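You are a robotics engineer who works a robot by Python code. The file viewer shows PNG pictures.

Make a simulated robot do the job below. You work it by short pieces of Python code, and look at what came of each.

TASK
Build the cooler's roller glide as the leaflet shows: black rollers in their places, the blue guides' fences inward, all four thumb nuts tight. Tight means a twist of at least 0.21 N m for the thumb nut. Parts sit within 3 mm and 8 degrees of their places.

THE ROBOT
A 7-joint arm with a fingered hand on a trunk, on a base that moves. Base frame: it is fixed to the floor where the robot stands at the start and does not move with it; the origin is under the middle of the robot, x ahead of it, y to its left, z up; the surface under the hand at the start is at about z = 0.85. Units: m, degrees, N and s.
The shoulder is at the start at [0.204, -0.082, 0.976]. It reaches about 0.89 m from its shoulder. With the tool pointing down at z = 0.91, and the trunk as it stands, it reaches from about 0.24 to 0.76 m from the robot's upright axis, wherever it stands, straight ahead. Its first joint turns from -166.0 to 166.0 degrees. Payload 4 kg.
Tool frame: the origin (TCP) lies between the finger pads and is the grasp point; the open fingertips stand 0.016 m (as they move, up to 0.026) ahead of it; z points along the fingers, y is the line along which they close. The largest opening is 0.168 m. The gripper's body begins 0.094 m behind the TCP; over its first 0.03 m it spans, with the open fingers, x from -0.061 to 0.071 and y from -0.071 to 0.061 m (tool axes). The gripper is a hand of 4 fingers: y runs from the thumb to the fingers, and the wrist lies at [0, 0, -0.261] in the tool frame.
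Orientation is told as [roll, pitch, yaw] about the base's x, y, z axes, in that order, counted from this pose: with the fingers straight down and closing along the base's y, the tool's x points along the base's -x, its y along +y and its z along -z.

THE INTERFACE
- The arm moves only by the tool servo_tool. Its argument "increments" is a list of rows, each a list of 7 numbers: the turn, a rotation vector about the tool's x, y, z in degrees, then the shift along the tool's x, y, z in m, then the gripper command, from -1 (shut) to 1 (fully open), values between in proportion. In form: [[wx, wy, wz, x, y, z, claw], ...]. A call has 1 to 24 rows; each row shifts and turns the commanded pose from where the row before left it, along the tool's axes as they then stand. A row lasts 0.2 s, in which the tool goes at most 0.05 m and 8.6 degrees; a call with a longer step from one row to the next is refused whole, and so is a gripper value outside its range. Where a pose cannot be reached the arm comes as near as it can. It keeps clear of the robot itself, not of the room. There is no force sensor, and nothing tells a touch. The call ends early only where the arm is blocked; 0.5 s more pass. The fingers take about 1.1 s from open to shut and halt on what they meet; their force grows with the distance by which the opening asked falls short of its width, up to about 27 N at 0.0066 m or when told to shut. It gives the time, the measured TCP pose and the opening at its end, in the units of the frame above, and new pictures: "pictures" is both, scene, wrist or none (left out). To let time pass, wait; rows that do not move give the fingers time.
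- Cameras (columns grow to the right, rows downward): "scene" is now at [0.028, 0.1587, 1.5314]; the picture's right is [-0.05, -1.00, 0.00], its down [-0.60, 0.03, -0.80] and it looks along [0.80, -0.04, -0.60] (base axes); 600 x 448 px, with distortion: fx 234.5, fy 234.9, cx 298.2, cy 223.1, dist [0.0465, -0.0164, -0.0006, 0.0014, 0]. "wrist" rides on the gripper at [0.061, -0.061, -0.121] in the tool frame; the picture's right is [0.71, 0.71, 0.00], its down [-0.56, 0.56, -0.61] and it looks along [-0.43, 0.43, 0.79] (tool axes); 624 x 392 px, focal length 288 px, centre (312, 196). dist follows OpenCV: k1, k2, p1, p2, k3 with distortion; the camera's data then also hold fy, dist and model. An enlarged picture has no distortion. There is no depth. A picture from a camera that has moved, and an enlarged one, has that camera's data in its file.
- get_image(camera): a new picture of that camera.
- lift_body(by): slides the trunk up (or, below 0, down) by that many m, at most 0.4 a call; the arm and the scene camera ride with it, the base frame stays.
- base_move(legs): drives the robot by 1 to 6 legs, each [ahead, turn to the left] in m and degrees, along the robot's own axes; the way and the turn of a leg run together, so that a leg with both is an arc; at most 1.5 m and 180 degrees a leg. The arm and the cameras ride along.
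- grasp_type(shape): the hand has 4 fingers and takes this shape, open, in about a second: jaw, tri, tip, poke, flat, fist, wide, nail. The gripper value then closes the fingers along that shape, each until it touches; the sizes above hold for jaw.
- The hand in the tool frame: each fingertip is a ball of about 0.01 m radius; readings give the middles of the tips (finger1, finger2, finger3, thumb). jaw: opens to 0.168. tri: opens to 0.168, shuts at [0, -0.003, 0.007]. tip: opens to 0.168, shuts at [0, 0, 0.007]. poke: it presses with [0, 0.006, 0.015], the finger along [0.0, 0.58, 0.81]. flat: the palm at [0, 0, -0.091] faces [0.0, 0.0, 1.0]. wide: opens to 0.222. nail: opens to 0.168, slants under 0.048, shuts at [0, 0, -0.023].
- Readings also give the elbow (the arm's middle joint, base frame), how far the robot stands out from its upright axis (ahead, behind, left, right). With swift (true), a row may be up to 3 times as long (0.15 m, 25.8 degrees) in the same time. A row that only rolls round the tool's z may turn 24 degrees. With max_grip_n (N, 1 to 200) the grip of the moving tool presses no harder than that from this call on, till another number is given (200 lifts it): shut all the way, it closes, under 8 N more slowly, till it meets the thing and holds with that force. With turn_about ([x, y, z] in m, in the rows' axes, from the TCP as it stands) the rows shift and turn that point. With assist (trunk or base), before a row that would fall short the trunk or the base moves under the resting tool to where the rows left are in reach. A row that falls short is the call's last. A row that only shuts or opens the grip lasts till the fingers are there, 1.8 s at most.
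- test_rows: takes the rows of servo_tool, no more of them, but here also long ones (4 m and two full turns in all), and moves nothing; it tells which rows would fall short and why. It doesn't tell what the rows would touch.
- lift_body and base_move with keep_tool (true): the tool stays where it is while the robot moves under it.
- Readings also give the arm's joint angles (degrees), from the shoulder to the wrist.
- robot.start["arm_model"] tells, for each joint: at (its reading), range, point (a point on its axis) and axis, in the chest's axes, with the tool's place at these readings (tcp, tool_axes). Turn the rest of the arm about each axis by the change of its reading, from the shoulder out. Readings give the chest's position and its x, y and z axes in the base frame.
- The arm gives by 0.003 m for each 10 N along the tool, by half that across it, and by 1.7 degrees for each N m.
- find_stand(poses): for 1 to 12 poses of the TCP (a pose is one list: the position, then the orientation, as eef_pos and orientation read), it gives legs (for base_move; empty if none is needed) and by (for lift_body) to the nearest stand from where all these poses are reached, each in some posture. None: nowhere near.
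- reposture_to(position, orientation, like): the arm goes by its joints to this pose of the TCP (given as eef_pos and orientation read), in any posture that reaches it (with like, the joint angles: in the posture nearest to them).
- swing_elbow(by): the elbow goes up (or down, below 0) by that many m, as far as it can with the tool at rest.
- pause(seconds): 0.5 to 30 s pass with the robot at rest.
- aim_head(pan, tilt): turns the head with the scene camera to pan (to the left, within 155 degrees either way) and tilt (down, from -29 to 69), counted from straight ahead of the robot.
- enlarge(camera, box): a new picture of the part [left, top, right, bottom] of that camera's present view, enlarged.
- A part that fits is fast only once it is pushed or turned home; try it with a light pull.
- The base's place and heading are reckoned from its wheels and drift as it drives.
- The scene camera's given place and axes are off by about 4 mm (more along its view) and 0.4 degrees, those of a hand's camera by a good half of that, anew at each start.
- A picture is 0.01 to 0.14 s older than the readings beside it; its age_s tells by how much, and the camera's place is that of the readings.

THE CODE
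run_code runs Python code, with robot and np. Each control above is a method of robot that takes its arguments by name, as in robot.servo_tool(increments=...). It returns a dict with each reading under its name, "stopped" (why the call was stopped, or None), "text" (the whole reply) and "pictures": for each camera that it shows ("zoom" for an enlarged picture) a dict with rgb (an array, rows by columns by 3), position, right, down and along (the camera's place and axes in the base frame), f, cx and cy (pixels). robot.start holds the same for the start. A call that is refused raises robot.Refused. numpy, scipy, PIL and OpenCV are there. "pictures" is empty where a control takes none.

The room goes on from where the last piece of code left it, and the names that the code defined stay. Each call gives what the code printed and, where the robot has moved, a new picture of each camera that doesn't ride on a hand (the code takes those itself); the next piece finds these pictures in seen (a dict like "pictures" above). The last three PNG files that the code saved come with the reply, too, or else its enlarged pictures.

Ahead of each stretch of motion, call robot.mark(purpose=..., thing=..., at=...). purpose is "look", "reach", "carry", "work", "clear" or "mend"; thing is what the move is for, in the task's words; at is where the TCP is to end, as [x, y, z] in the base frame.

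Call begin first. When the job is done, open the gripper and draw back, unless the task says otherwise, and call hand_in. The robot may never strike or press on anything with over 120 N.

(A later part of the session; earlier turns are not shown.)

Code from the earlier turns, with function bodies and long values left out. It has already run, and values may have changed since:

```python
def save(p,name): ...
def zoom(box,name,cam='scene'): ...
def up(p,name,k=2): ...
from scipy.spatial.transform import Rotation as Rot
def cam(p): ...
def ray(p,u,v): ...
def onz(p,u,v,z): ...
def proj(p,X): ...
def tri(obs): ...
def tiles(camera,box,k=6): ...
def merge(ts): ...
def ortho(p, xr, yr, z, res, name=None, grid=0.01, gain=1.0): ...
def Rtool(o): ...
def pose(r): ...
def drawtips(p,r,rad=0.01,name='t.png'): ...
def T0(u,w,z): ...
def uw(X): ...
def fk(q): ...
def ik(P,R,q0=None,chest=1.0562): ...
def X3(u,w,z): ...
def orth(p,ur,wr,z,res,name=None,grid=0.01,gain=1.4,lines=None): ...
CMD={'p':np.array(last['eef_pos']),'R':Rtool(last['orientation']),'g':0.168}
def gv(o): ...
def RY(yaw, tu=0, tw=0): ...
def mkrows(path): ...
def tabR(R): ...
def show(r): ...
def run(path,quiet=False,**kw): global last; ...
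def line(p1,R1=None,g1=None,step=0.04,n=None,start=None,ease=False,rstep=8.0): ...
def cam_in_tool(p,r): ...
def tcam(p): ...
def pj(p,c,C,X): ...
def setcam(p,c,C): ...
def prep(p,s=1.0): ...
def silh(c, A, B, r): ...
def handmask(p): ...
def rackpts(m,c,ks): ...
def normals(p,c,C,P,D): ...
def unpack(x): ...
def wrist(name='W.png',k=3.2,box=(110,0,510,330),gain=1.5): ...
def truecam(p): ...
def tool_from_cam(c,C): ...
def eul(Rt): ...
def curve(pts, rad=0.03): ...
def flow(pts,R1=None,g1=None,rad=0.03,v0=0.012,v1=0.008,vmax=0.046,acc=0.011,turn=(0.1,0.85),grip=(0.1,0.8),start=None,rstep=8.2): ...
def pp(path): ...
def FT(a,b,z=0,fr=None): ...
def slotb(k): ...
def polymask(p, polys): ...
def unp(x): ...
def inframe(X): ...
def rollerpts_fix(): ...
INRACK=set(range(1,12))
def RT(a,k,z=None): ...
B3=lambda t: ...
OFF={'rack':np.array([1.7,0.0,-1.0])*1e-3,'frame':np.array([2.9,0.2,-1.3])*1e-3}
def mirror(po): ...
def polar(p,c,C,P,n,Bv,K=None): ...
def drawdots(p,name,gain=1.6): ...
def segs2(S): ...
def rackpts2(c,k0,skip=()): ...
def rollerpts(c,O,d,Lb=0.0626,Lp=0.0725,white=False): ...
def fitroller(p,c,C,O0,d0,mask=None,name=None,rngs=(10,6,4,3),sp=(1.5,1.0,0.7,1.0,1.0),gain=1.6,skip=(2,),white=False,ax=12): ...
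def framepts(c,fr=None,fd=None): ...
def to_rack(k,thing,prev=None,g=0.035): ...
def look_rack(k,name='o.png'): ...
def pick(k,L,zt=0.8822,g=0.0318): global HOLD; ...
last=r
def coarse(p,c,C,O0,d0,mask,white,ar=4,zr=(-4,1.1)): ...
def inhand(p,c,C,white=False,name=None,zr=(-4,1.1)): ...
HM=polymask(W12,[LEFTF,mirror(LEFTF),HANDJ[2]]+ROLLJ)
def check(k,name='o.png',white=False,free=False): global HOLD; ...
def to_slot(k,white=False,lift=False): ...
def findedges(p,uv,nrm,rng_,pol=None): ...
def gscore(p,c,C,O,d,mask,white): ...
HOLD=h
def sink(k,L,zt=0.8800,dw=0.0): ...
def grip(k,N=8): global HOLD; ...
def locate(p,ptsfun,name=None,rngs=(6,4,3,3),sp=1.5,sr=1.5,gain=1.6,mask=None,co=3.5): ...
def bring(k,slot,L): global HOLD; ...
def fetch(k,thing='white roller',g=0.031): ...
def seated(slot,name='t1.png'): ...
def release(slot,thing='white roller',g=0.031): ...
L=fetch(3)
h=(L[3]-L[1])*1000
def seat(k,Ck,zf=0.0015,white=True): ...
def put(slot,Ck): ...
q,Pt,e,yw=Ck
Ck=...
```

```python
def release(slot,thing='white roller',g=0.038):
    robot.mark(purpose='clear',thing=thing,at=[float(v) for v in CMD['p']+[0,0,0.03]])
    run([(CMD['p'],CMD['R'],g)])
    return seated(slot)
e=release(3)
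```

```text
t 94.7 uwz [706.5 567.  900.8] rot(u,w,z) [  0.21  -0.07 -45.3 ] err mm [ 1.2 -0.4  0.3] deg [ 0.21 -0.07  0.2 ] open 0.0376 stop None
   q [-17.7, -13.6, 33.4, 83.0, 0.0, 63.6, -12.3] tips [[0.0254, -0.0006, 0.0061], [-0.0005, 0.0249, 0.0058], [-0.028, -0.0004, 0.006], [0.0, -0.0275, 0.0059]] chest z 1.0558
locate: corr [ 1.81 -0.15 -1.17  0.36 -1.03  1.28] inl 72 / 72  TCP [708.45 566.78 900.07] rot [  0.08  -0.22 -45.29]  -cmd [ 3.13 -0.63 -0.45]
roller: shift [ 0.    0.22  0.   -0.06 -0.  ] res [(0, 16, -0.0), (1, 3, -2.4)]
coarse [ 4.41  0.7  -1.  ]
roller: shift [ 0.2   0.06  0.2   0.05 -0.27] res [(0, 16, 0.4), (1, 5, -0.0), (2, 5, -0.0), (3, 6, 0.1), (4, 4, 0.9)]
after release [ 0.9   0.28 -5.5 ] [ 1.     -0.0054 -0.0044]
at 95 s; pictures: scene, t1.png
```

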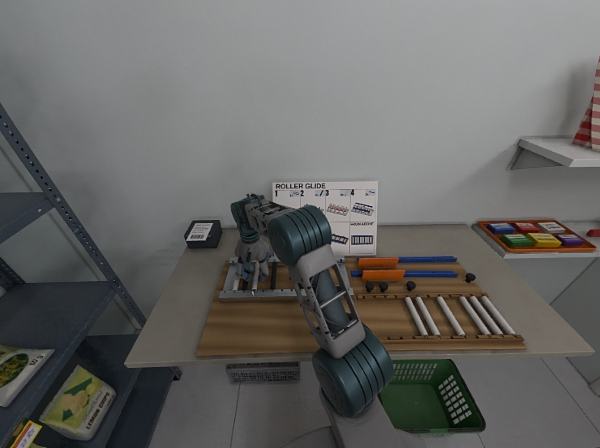

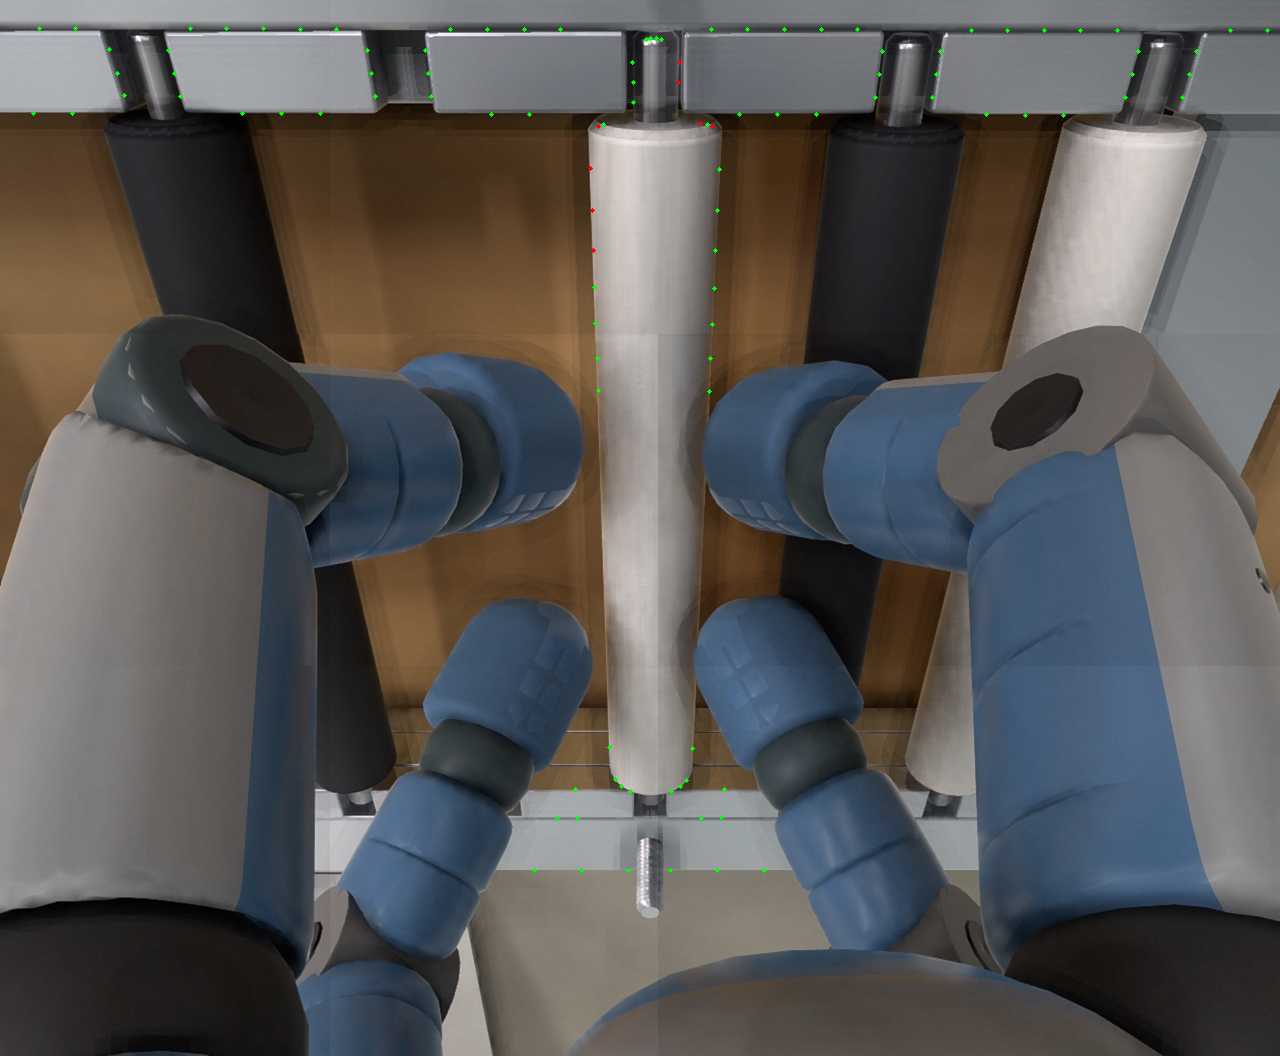

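```python
def fetch(k,thing='white roller',g=0.031,zc=0.8819):
    tgt=B3(RT(0,k,0.892)-OFF['rack']); c0=CMD['p'].copy(); c0[2]=0.945; c1=tgt.copy(); c1[2]=0.945
    robot.mark(purpose='reach',thing=thing,at=[float(v) for v in B3(RT(0,k,0.881))])
    path=flow([c0,c1,tgt],RY(-45.4),g,v1=0.018,grip=(0.33,0.331))
    path+=[(np.r_[tgt[:2],z],path[-1][1],g) for z in (0.8865,0.8835,zc)]
    txt=robot.test_rows(increments=mkrows(path[:24]))['text']
    if not txt.startswith('every row'): print(txt); raise RuntimeError
    print(len(path),'rows'); run(path); return look_rack(k,'o2.png')
def bring(k,slot,L):
    global HOLD
    q,Pt,Rt,O,d=L
    h=O-Pt; h[0]=RT(0,k)[0]+0.0006-Pt[0]; h[1]=0.0003; h[2]-=0.0002; HOLD=(Rt.T@h,Rt.T@np.array([1,-0.003,0])); INRACK.discard(k)
    run([(CMD['p'],CMD['R'],0.014)],max_grip_n=8)
    rr=np.linalg.norm(np.array(last['fingertips'])[:,:2],axis=1).mean()
    if rr<0.0208: raise RuntimeError('shallow grip %f'%rr)
    robot.mark(purpose='carry',thing='white roller',at=[float(v) for v in B3(FT(0,slotb(slot),0.011))])
    return to_slot(slot,white=True,lift=True)
OFF['frame']=np.array([2.7,0.1,-1.3])*1e-3
def cycle(k,slot):
    L=fetch(k); h=(L[3]-L[1])*1000
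    if abs(h[1])<1.4 and h[2]>-11.6 and abs(h[0])<2.5: return L,bring(k,slot,L)
    print('NOT gripped'); return L,None
L,Ck=cycle(4,4)
```

```text
20 rows
t 99.3 uwz [545.9  57.7 879.9] rot(u,w,z) [  0.14  -0.14 -45.2 ] err mm [ 2.2 -0.8 -2. ] deg [ 0.14 -0.14  0.2 ] open 0.0313 stop None
   q [37.1, -9.5, 0.4, 134.7, -0.1, 44.8, -71.2] tips [[0.0251, 0.0, 0.0067], [0.0001, 0.0255, 0.0062], [-0.0247, 0.0002, 0.0061], [0.0003, -0.0252, 0.0072]] chest z 1.0558
locate: corr [-0.84  0.82  0.07 -0.74  0.47  0.22] inl 48 / 64  TCP [544.98  58.17 880.75] rot [ -0.02  -0.05 -45.21]  -cmd [ 1.31 -0.37 -1.15]
roller: shift [ 0.95 -0.14 -0.    0.07 -0.  ] res [(0, 20, -0.0), (1, 5, 0.2), (3, 6, 1.4), (4, 5, 0.1)]
roller - TCP [  0.75   0.22 -10.05] yaw -0.25
t 100.0 uwz [545.5  57.3 879.7] rot(u,w,z) [  0.14  -0.   -45.3 ] err mm [ 1.9 -1.2 -2.2] deg [ 0.14 -0.    0.1 ] open 0.028 stop None
   q [37.1, -9.5, 0.4, 134.7, 0.0, 44.8, -71.1] tips [[0.0223, -0.0009, 0.006], [0.0004, 0.0223, 0.0065], [-0.0219, -0.0003, 0.0055], [0.0, -0.0222, 0.0055]] chest z 1.0557
t 104.1 uwz [706. 538. 905.] rot(u,w,z) [  0.14  -0.   -45.3 ] err mm [1.2 2.3 0.1] deg [ 0.14 -0.    0.09] open 0.0281 stop None
   q [-15.1, -13.9, 29.9, 87.8, 0.1, 62.3, -14.6] tips [[0.0223, -0.0004, 0.0061], [0.0, 0.0228, 0.0062], [-0.0219, -0.0003, 0.0055], [0.0, -0.0222, 0.0055]] chest z 1.0557
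locate: corr [ 1.71 -0.44  0.29 -0.05 -0.25 -1.18] inl 72 / 73  TCP [706.91 537.12 903.5 ] rot [ -0.03  -0.07 -45.23]  -cmd [ 2.06  1.48 -1.43]
roller: shift [-0.    0.01  0.    0.05 -0.  ] res [(0, 16, -0.1), (1, 6, -0.1)]
coarse [5.57 1.   0.5 ]
roller: shift [ 0.03  0.01 -0.11  0.03 -0.04] res [(0, 17, -0.3), (1, 6, 0.0), (2, 8, -0.4), (3, 6, 0.1), (4, 5, 1.5)]
in hand [ 1.42  0.32 -9.87] [ 1.     -0.0022 -0.0003]
roller vs slot (a,b,z) [0.39 1.4  7.06] near b,z [1.18 7.08] far b,z [1.61 7.04]
at 104 s; pictures: scene, o2.png, o.png
```

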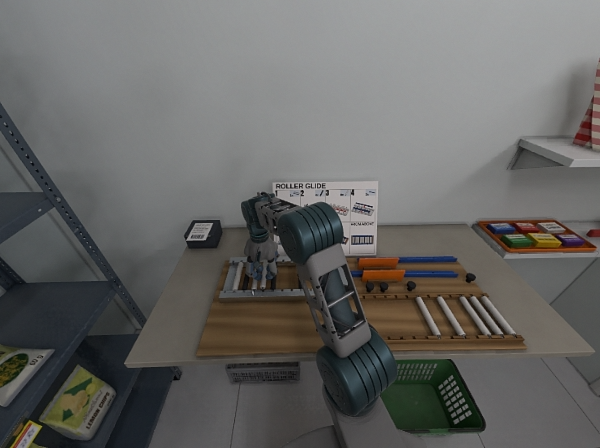

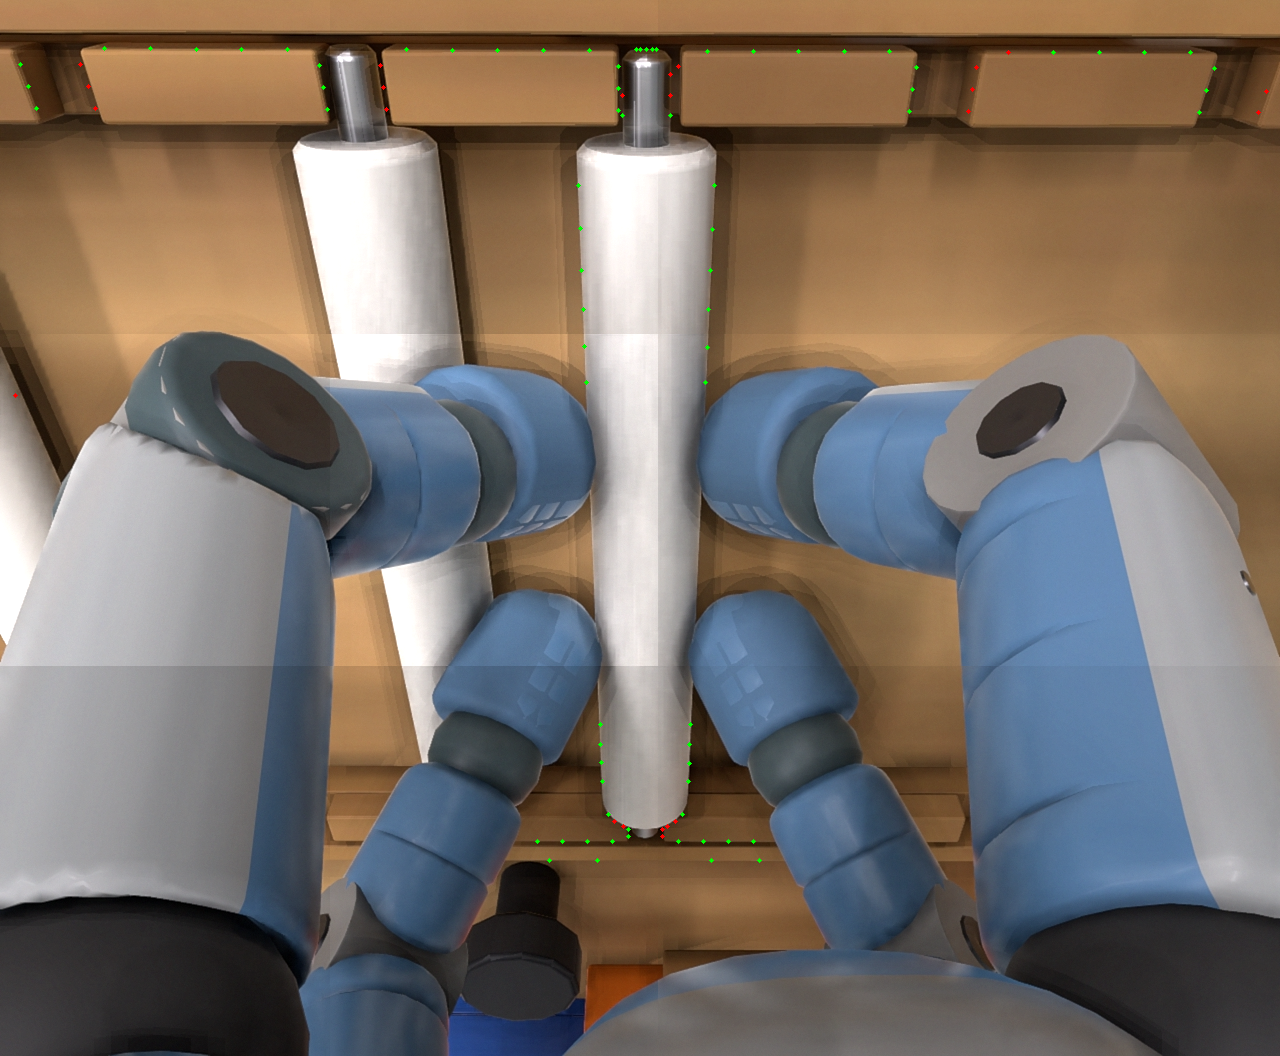

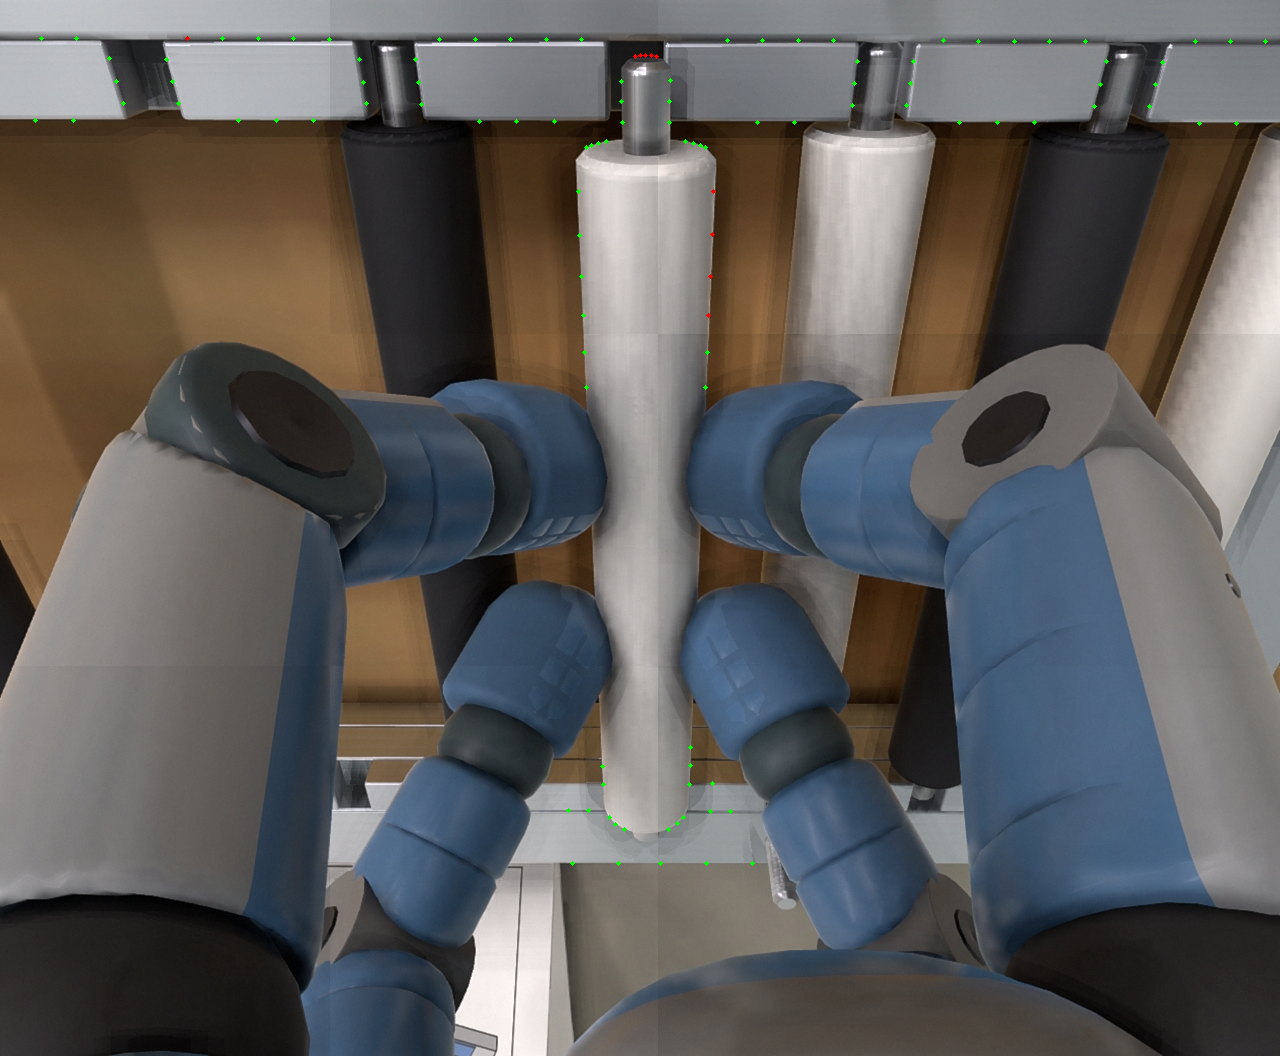

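```python
def seat(k,Ck,zf=0.0015,white=True):
    q,Pt,e,yw=Ck
    p1=CMD['p']+B3([-(e[0]-0.0001),-e[1]*0.8,0]); R1=CMD['R'] if abs(yw)<0.25 else Rot.from_rotvec([0,0,-np.radians(yw)*.8]).as_matrix()@CMD['R']
    dz=zf-e[2]; path=[(p1+[0,0,z],R1,CMD['g']) for z in (-0.001,-0.001+(dz+.001)*.6,dz)]
    run(path); return check(k,white=white,free=False)
def put(slot,Ck):
    Ck=seat(slot,Ck,zf=0.0012); e=Ck[2]
    if abs(e[0])<0.0009 and abs(e[1])<0.0012 and e[2]<0.0027: return release(slot)
    print('NOT released'); return None
e=put(4,Ck)
```

```text
t 105.0 uwz [705.7 535.1 897.2] rot(u,w,z) [  0.21  -0.07 -45.2 ] err mm [ 1.1  0.6 -1.9] deg [ 0.21 -0.07  0.19] open 0.0281 stop None
   q [-14.9, -14.0, 30.2, 88.6, 0.0, 61.2, -14.8] tips [[0.0223, -0.0004, 0.0061], [0.0, 0.0228, 0.0062], [-0.0219, -0.0003, 0.0055], [0.0, -0.0222, 0.0055]] chest z 1.0557
locate: corr [0. 0. 0. 0. 0. 0.] inl 45 / 77  TCP [707.11 535.49 897.53] rot [  0.01  -0.16 -45.29]  -cmd [ 2.54  0.96 -1.54]
roller: shift [-0.    0.01  0.   -0.02 -0.  ] res [(0, 17, -0.2), (1, 4, 0.1)]
coarse [ 5.66  0.2  -0.5 ]
roller: shift [-0.13 -0.02  0.41  0.01 -0.01] res [(0, 17, -0.5), (1, 6, -0.0), (2, 8, -0.5), (3, 5, -0.1), (4, 5, 1.5)]
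in hand [ 1.51  0.31 -9.96] [ 1.     -0.0032  0.001 ]
roller vs slot (a,b,z) [ 0.68 -0.24  1.  ] near b,z [-0.39  0.93] far b,z [-0.1   1.07]
t 106.3 uwz [706.3 535.3 900.5] rot(u,w,z) [  0.21  -0.07 -45.2 ] err mm [1.7 0.7 1.4] deg [ 0.21 -0.07  0.19] open 0.0389 stop None
   q [-14.9, -13.9, 30.1, 88.4, 0.0, 61.4, -14.7] tips [[0.025, -0.0001, 0.0055], [0.0001, 0.0249, 0.0051], [-0.025, 0.0004, 0.0046], [0.0003, -0.0249, 0.0048]] chest z 1.0558
locate: corr [ 1.14 -1.29  0.13 -0.31 -0.55 -0.35] inl 74 / 75  TCP [707.37 535.86 899.36] rot [  0.07  -0.23 -45.24]  -cmd [2.8  1.34 0.29]
roller: shift [ 0.    0.44  0.   -0.07 -0.  ] res [(0, 14, 0.1), (1, 6, -0.6)]
coarse [ 4.85  0.7  -1.  ]
roller: shift [ 0.06  0.11 -0.07  0.04 -0.09] res [(0, 12, 0.1), (1, 6, -0.2), (2, 6, 0.1), (3, 6, -0.0), (4, 5, 0.2)]
after release [ 0.76  0.54 -5.76] [ 1.     -0.0057 -0.0015]
at 106 s; pictures: scene, o.png, t1.png
```

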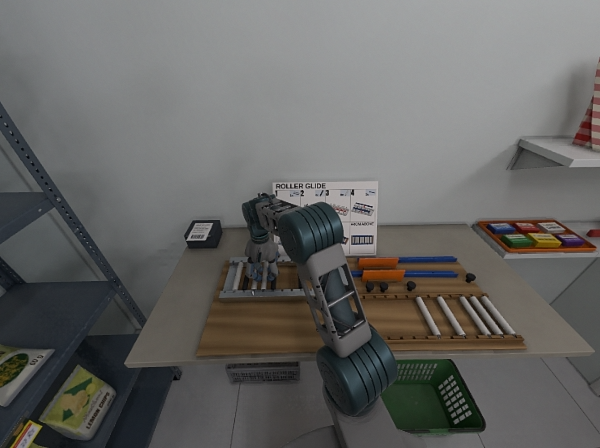

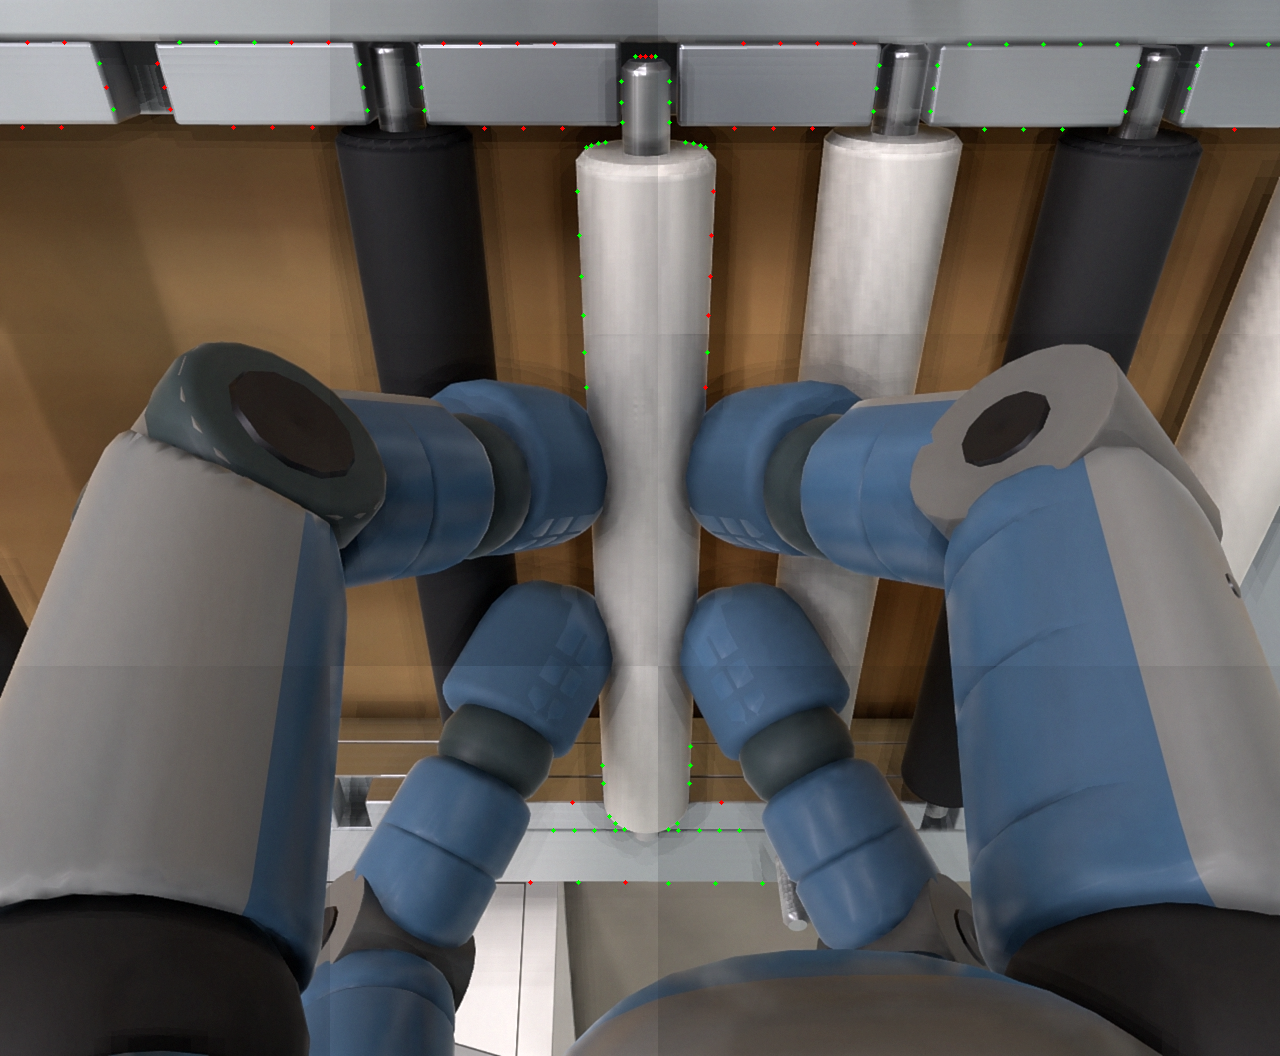

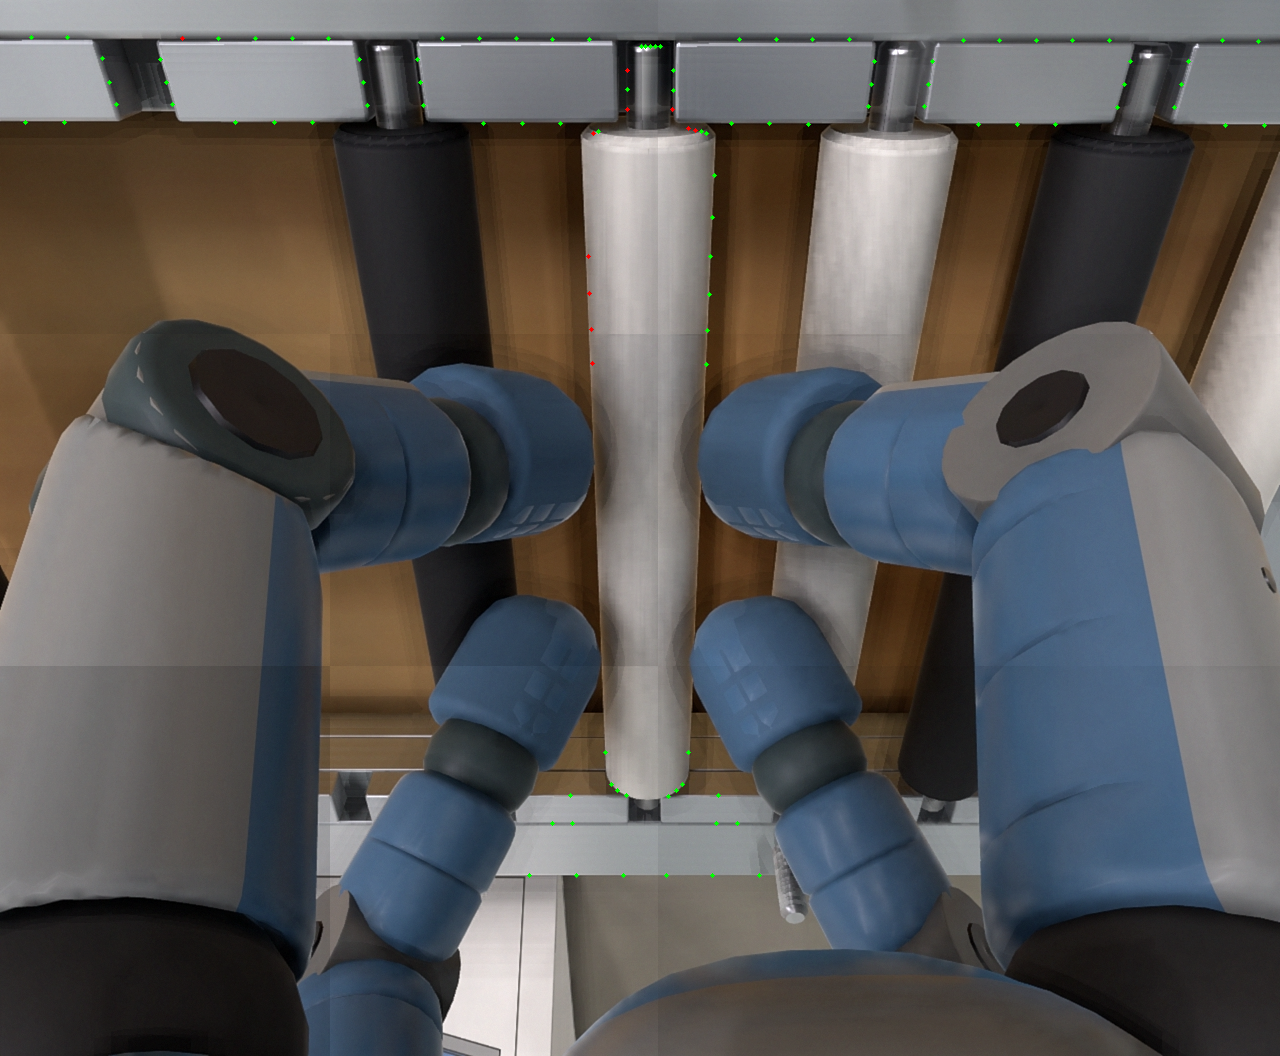

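```python
import scipy.optimize as so
def least_squares(f,x,**kw):
    x0=np.array(x,float); s=so.least_squares(lambda y:f(x0+y),np.zeros(len(x0)),**kw); s.x=s.x+x0; return s
fetch.__defaults__=('white roller',0.031,0.8823)
L,Ck=cycle(5,6)
if Ck is not None and abs(Ck[2][0])<0.002 and abs(Ck[2][1])<0.002 and 0.005<Ck[2][2]<0.009: e=put(6,Ck)
```

```text
20 rows
t 110.8 uwz [546.7  22.8 882. ] rot(u,w,z) [  0.14  -0.   -45.3 ] err mm [ 3.2 -0.2 -0.3] deg [ 0.14 -0.    0.1 ] open 0.0314 stop None
   q [40.1, -8.1, 3.7, 130.4, 0.0, 46.0, -75.5] tips [[0.0251, 0.0005, 0.0061], [0.0002, 0.0248, 0.006], [-0.0261, -0.0006, 0.006], [-0.0002, -0.024, 0.007]] chest z 1.0557
locate: corr [ 1.2  -0.5   0.14 -0.38  2.   -0.15] inl 50 / 56  TCP [545.12  23.43 882.32] rot [  0.04   0.   -45.25]  -cmd [1.65 0.4  0.02]
roller: shift [ 1.31  0.46  0.   -0.15 -0.  ] res [(0, 19, -0.0), (1, 6, -0.3), (3, 2, 2.6), (4, 4, 0.1)]
roller - TCP [  0.76   0.06 -11.63] yaw -0.46
NOT gripped
at 111 s; pictures: scene, o2.png
```

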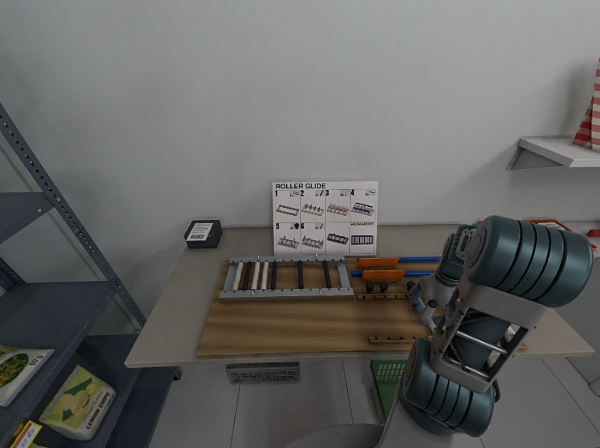

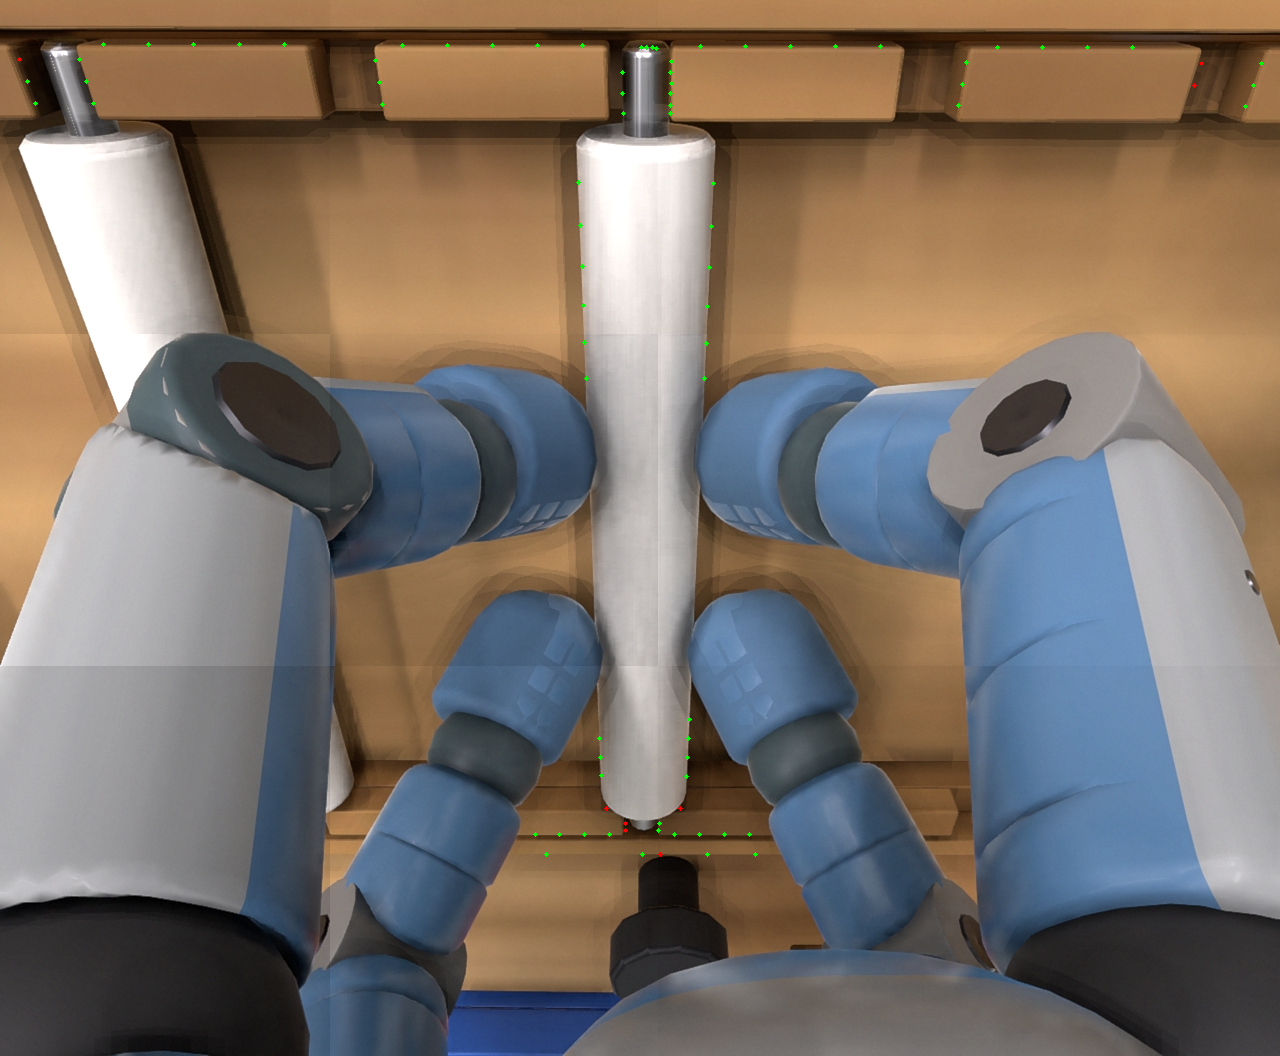

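```python
fetch.__defaults__=('white roller',0.031,0.8816)
run([(CMD['p']-[0,0,0.0011],CMD['R'],CMD['g'])],quiet=True)
L=look_rack(5,None)
Ck=bring(5,6,L)
def okhover(Ck): return Ck is not None and abs(Ck[2][0])<0.002 and abs(Ck[2][1])<0.002 and 0.005<Ck[2][2]<0.009
if okhover(Ck): e=put(6,Ck)
```

```text
locate: corr [ 1.1  -0.36  0.14  0.76 -0.01 -0.11] inl 51 / 66  TCP [545.12  23.61 881.16] rot [  0.11  -0.08 -45.19]  -cmd [ 1.65  0.57 -0.04]
roller: shift [ 1.31  0.72  0.    0.01 -0.  ] res [(0, 19, 0.0), (1, 6, -0.4), (3, 2, 3.1), (4, 5, 0.1)]
roller - TCP [  0.75   0.15 -10.47] yaw -0.31
t 112.0 uwz [543.6  24.  881.4] rot(u,w,z) [  0.14  -0.   -45.2 ] err mm [0.2 1.  0.2] deg [ 0.14 -0.    0.2 ] open 0.0274 stop None
   q [40.1, -8.1, 3.8, 130.5, -0.1, 45.7, -75.6] tips [[0.0236, -0.0005, 0.0066], [-0.0001, 0.0227, 0.0078], [-0.0228, 0.0001, 0.0059], [0.0004, -0.0228, 0.0063]] chest z 1.0557
t 116.1 uwz [706.9 472.  902.8] rot(u,w,z) [  0.14  -0.   -45.3 ] err mm [ 2.   0.3 -2.5] deg [ 0.14 -0.    0.07] open 0.0274 stop None
   q [-9.2, -14.1, 24.9, 95.8, 0.0, 59.3, -20.3] tips [[0.0216, 0.0005, 0.0056], [0.0005, 0.0225, 0.0057], [-0.0225, -0.0002, 0.0061], [0.0001, -0.0216, 0.0071]] chest z 1.0557
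locate: corr [0.9  1.09 0.3  0.44 0.15 0.33] inl 68 / 72  TCP [708.47 472.18 902.78] rot [ -0.04  -0.05 -45.23]  -cmd [ 3.6   0.51 -2.57]
roller: shift [ 0.   -0.01  0.   -0.43 -0.  ] res [(0, 16, 0.4), (1, 6, 0.0)]
coarse [ 5.23  0.4  -0.5 ]
roller: shift [-0.13  0.01  0.35  0.02 -0.01] res [(0, 16, 0.4), (1, 6, -0.1), (2, 8, -0.4), (3, 5, -0.0), (4, 5, 1.6)]
in hand [  0.31   0.26 -10.82] [ 0.9999 -0.0102 -0.0007]
roller vs slot (a,b,z) [1.17 0.4  5.38] near b,z [0.74 5.43] far b,z [0.05 5.34]
t 117.1 uwz [705.3 470.2 900.7] rot(u,w,z) [  0.14  -0.   -45.3 ] err mm [ 1.5 -1.1 -0.5] deg [ 0.14 -0.   -0.16] open 0.0274 stop None
   q [-9.1, -14.2, 24.8, 96.6, 0.0, 58.5, -20.3] tips [[0.0216, 0.0005, 0.0056], [0.0005, 0.0225, 0.0057], [-0.0225, -0.0002, 0.0061], [0.0001, -0.0216, 0.0071]] chest z 1.0557
locate: corr [ 1.77 -0.18 -0.12 -0.14  0.67  1.49] inl 72 / 74  TCP [706.71 471.44 899.31] rot [ -0.03  -0.09 -45.27]  -cmd [ 2.91  0.09 -1.85]
roller: shift [ 0.    0.01  0.    0.01 -0.  ] res [(0, 16, -0.1), (1, 6, 0.0)]
coarse [ 4.75  0.4  -2.5 ]
roller: shift [-0.06 -0.16  0.26 -0.14 -0.01] res [(0, 16, -1.3), (1, 6, -0.0), (2, 8, -0.4), (3, 1, -2.5), (4, 5, 0.5)]
in hand [  0.66   0.11 -13.06] [ 0.9999 -0.0129 -0.0001]
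roller vs slot (a,b,z) [-0.23 -0.5  -0.32] near b,z [ 0.03 -0.31] far b,z [-1.03 -0.33]
t 118.4 uwz [705.9 472.2 900.4] rot(u,w,z) [  0.14  -0.   -45.3 ] err mm [ 2.1  0.9 -0.8] deg [ 0.14 -0.   -0.16] open 0.0367 stop None
   q [-9.1, -14.2, 24.8, 96.6, 0.0, 58.6, -20.3] tips [[0.0259, -0.0005, 0.0059], [-0.0003, 0.0269, 0.0052], [-0.0271, -0.0003, 0.006], [0.0001, -0.0269, 0.0069]] chest z 1.0557
locate: corr [ 1.8  -0.21 -0.06 -0.11  0.68  1.72] inl 74 / 74  TCP [706.77 471.1  899.93] rot [ -0.02  -0.13 -45.29]  -cmd [ 2.97 -0.25 -1.23]
roller: shift [ 0.    0.32  0.   -0.19 -0.  ] res [(0, 15, 0.1), (1, 6, -0.9)]
coarse [ 4.13  0.7  -1.  ]
roller: shift [ 0.09  0.11  0.07  0.03 -0.25] res [(0, 14, 0.4), (1, 6, -0.4), (2, 5, 0.1), (3, 6, 0.1), (4, 5, 0.5)]
after release [ 0.79  0.43 -5.63] [ 1.     -0.0079 -0.0039]
at 118 s; pictures: scene, o.png, t1.png
```

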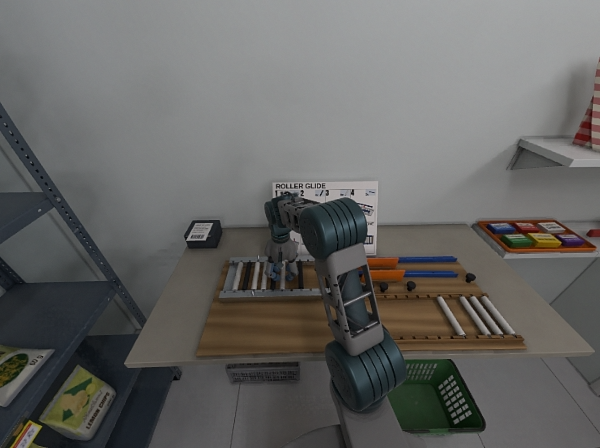

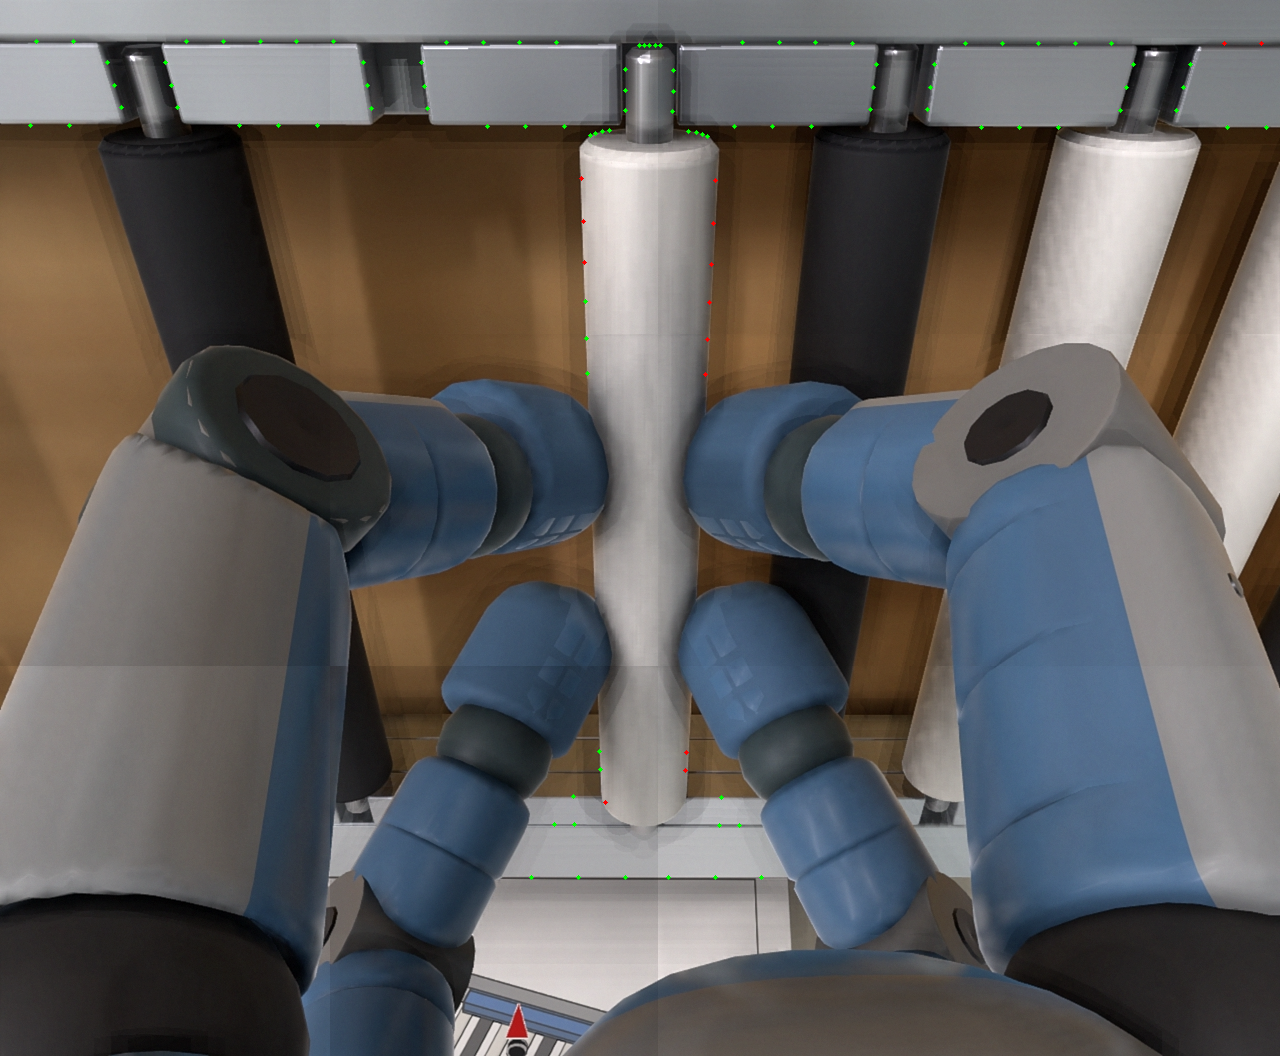

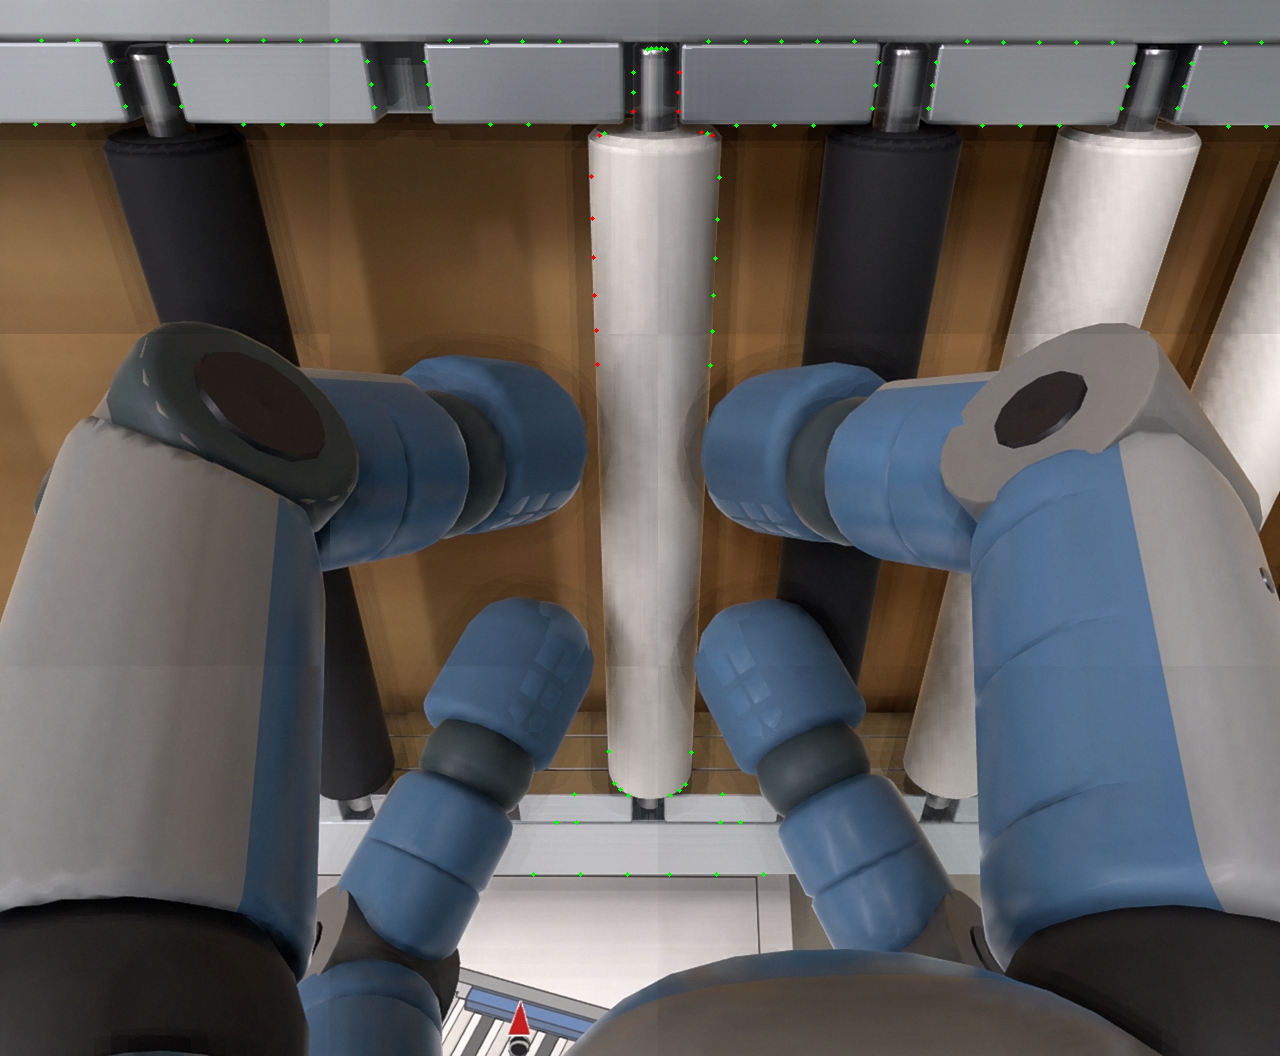

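```python
def check(k,name='o.png',white=False,free=False):
    global HOLD
    p=wrist(None); q,Pt,Rt=locate(p,framepts,None,mask=HM); c,C=tcam(q)
    O,d,HOLD=inhand(q,c,C,white,name,zr=(-0.5,0.6))
    sl=np.array([0,slotb(k),0]); e=inframe(O)-sl; n_,f_=inframe(O-d*.07)-sl,inframe(O+d*.07)-sl
    print('roller vs slot (a,b,z)',np.round(e*1000,2),'near b,z',np.round(n_[1:]*1000,2),'far b,z',np.round(f_[1:]*1000,2))
    return q,Pt,e,np.degrees((f_[1]-n_[1])/.14)
OFF['frame']=np.array([2.9,0.4,-1.7])*1e-3
L,Ck=cycle(7,7)
if okhover(Ck): e=put(7,Ck)
```

```text
21 rows
t 122.9 uwz [543.8 -46.6 880.4] rot(u,w,z) [  0.14  -0.   -45.2 ] err mm [ 0.7  1.4 -1.2] deg [ 0.14 -0.    0.2 ] open 0.0312 stop None
   q [45.4, -5.1, 11.7, 120.2, -0.1, 48.1, -83.8] tips [[0.025, -0.0003, 0.0076], [0.0005, 0.025, 0.0063], [-0.0249, 0.0002, 0.0059], [0.0002, -0.0249, 0.0069]] chest z 1.0557
locate: corr [ 0.68  0.92  0.2   0.8  -0.08 -1.52] inl 42 / 50  TCP [545.55 -47.52 880.05] rot [  0.06  -0.1  -45.22]  -cmd [ 2.48  0.45 -1.55]
roller: shift [-0.25  0.9  -0.   -0.03  0.  ] res [(0, 21, 0.0), (1, 6, -1.0), (3, 6, 0.0)]
roller - TCP [-1.63  0.45 -9.35] yaw -0.35
t 123.6 uwz [543.7 -46.7 880.7] rot(u,w,z) [  0.21  -0.07 -45.2 ] err mm [ 0.6  1.3 -0.9] deg [ 0.21 -0.07  0.2 ] open 0.0276 stop None
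   q [45.4, -5.1, 11.6, 120.2, -0.1, 48.1, -83.8] tips [[0.0229, -0.0007, 0.006], [0.0006, 0.0229, 0.0059], [-0.0231, 0.0001, 0.0055], [-0.0001, -0.022, 0.0055]] chest z 1.0557
t 128.1 uwz [705.1 437.8 903.5] rot(u,w,z) [  0.14  -0.   -45.2 ] err mm [-0.2 -1.6 -1.1] deg [ 0.14 -0.    0.2 ] open 0.0276 stop None
   q [-6.1, -14.0, 22.5, 99.4, 0.0, 58.1, -23.5] tips [[0.0207, 0.0006, 0.0057], [0.0007, 0.0209, 0.0043], [-0.0201, 0.0002, 0.0054], [0.0, -0.0203, 0.0044]] chest z 1.0557
locate: corr [ 1.61  0.84 -0.29 -0.29  1.02  1.35] inl 68 / 73  TCP [707.37 438.63 903.33] rot [  0.07  -0.09 -45.24]  -cmd [ 2.05 -0.72 -1.29]
roller: shift [ 0.    0.06 -0.   -0.37  0.  ] res [(0, 16, -0.1), (1, 5, 0.6)]
coarse [ 4.49  2.   -0.5 ]
roller: shift [-0.08 -0.   -0.13 -0.01 -0.01] res [(0, 17, -0.0), (1, 6, 0.1), (2, 8, -0.4), (4, 5, 2.3)]
in hand [  1.14   0.34 -10.19] [ 1.     -0.0096 -0.0002]
roller vs slot (a,b,z) [ 1.08 -1.06  6.57] near b,z [-0.76  6.59] far b,z [-1.37  6.55]
t 129.2 uwz [705.7 441.6 898.8] rot(u,w,z) [  0.14  -0.   -45.3 ] err mm [ 1.4  1.4 -0.5] deg [ 0.14 -0.    0.1 ] open 0.0277 stop None
   q [-6.3, -14.0, 23.1, 99.7, 0.0, 57.2, -23.3] tips [[0.0207, 0.0006, 0.0057], [0.0, 0.0202, 0.0056], [-0.0201, 0.0002, 0.0054], [0.0, -0.0203, 0.0044]] chest z 1.0557
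locate: corr [ 0.66 -0.54 -0.82  0.02 -0.54  0.57] inl 73 / 74  TCP [707.13 440.24 897.59] rot [ -0.08  -0.14 -45.26]  -cmd [ 2.79  0.03 -1.67]
roller: shift [-0.   -0.03  0.    0.05 -0.  ] res [(0, 17, 0.2), (1, 6, -0.1)]
coarse [4.6 0.2 0. ]
roller: shift [-0.24 -0.02  0.31 -0.03 -0.  ] res [(0, 17, -0.0), (1, 6, -0.1), (2, 8, -0.1), (3, 2, -0.3)]
in hand [ 1.1   0.26 -9.88] [ 1.     -0.0096  0.0006]
roller vs slot (a,b,z) [0.8  0.46 1.13] near b,z [0.76 1.09] far b,z [0.16 1.18]
t 130.5 uwz [706.3 439.3 898.9] rot(u,w,z) [  0.21  -0.07 -45.3 ] err mm [ 1.9 -0.9 -0.4] deg [ 0.21 -0.07  0.1 ] open 0.0386 stop None
   q [-6.2, -14.0, 23.0, 99.6, 0.0, 57.3, -23.3] tips [[0.0243, -0.0002, 0.005], [-0.0007, 0.0242, 0.0051], [-0.0252, 0.001, 0.0055], [-0.0003, -0.0244, 0.0057]] chest z 1.0558
locate: corr [ 1.81  0.2  -1.15 -0.38  0.43  1.4 ] inl 75 / 75  TCP [707.34 439.95 899.02] rot [  0.04  -0.18 -45.27]  -cmd [ 3.   -0.26 -0.23]
roller: shift [ 0.    0.33  0.    0.18 -0.  ] res [(0, 16, -0.1), (1, 4, -1.5)]
coarse [5.36 0.9  0.  ]
roller: shift [-0.08 -0.    0.31  0.04 -0.19] res [(0, 14, 0.1), (1, 4, -0.1), (2, 8, -0.2), (3, 6, 0.1), (4, 5, 1.8)]
after release [ 0.82  0.33 -4.39] [ 1.     -0.0018 -0.0031]
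at 131 s; pictures: scene, o2.png, o.png, t1.png
```

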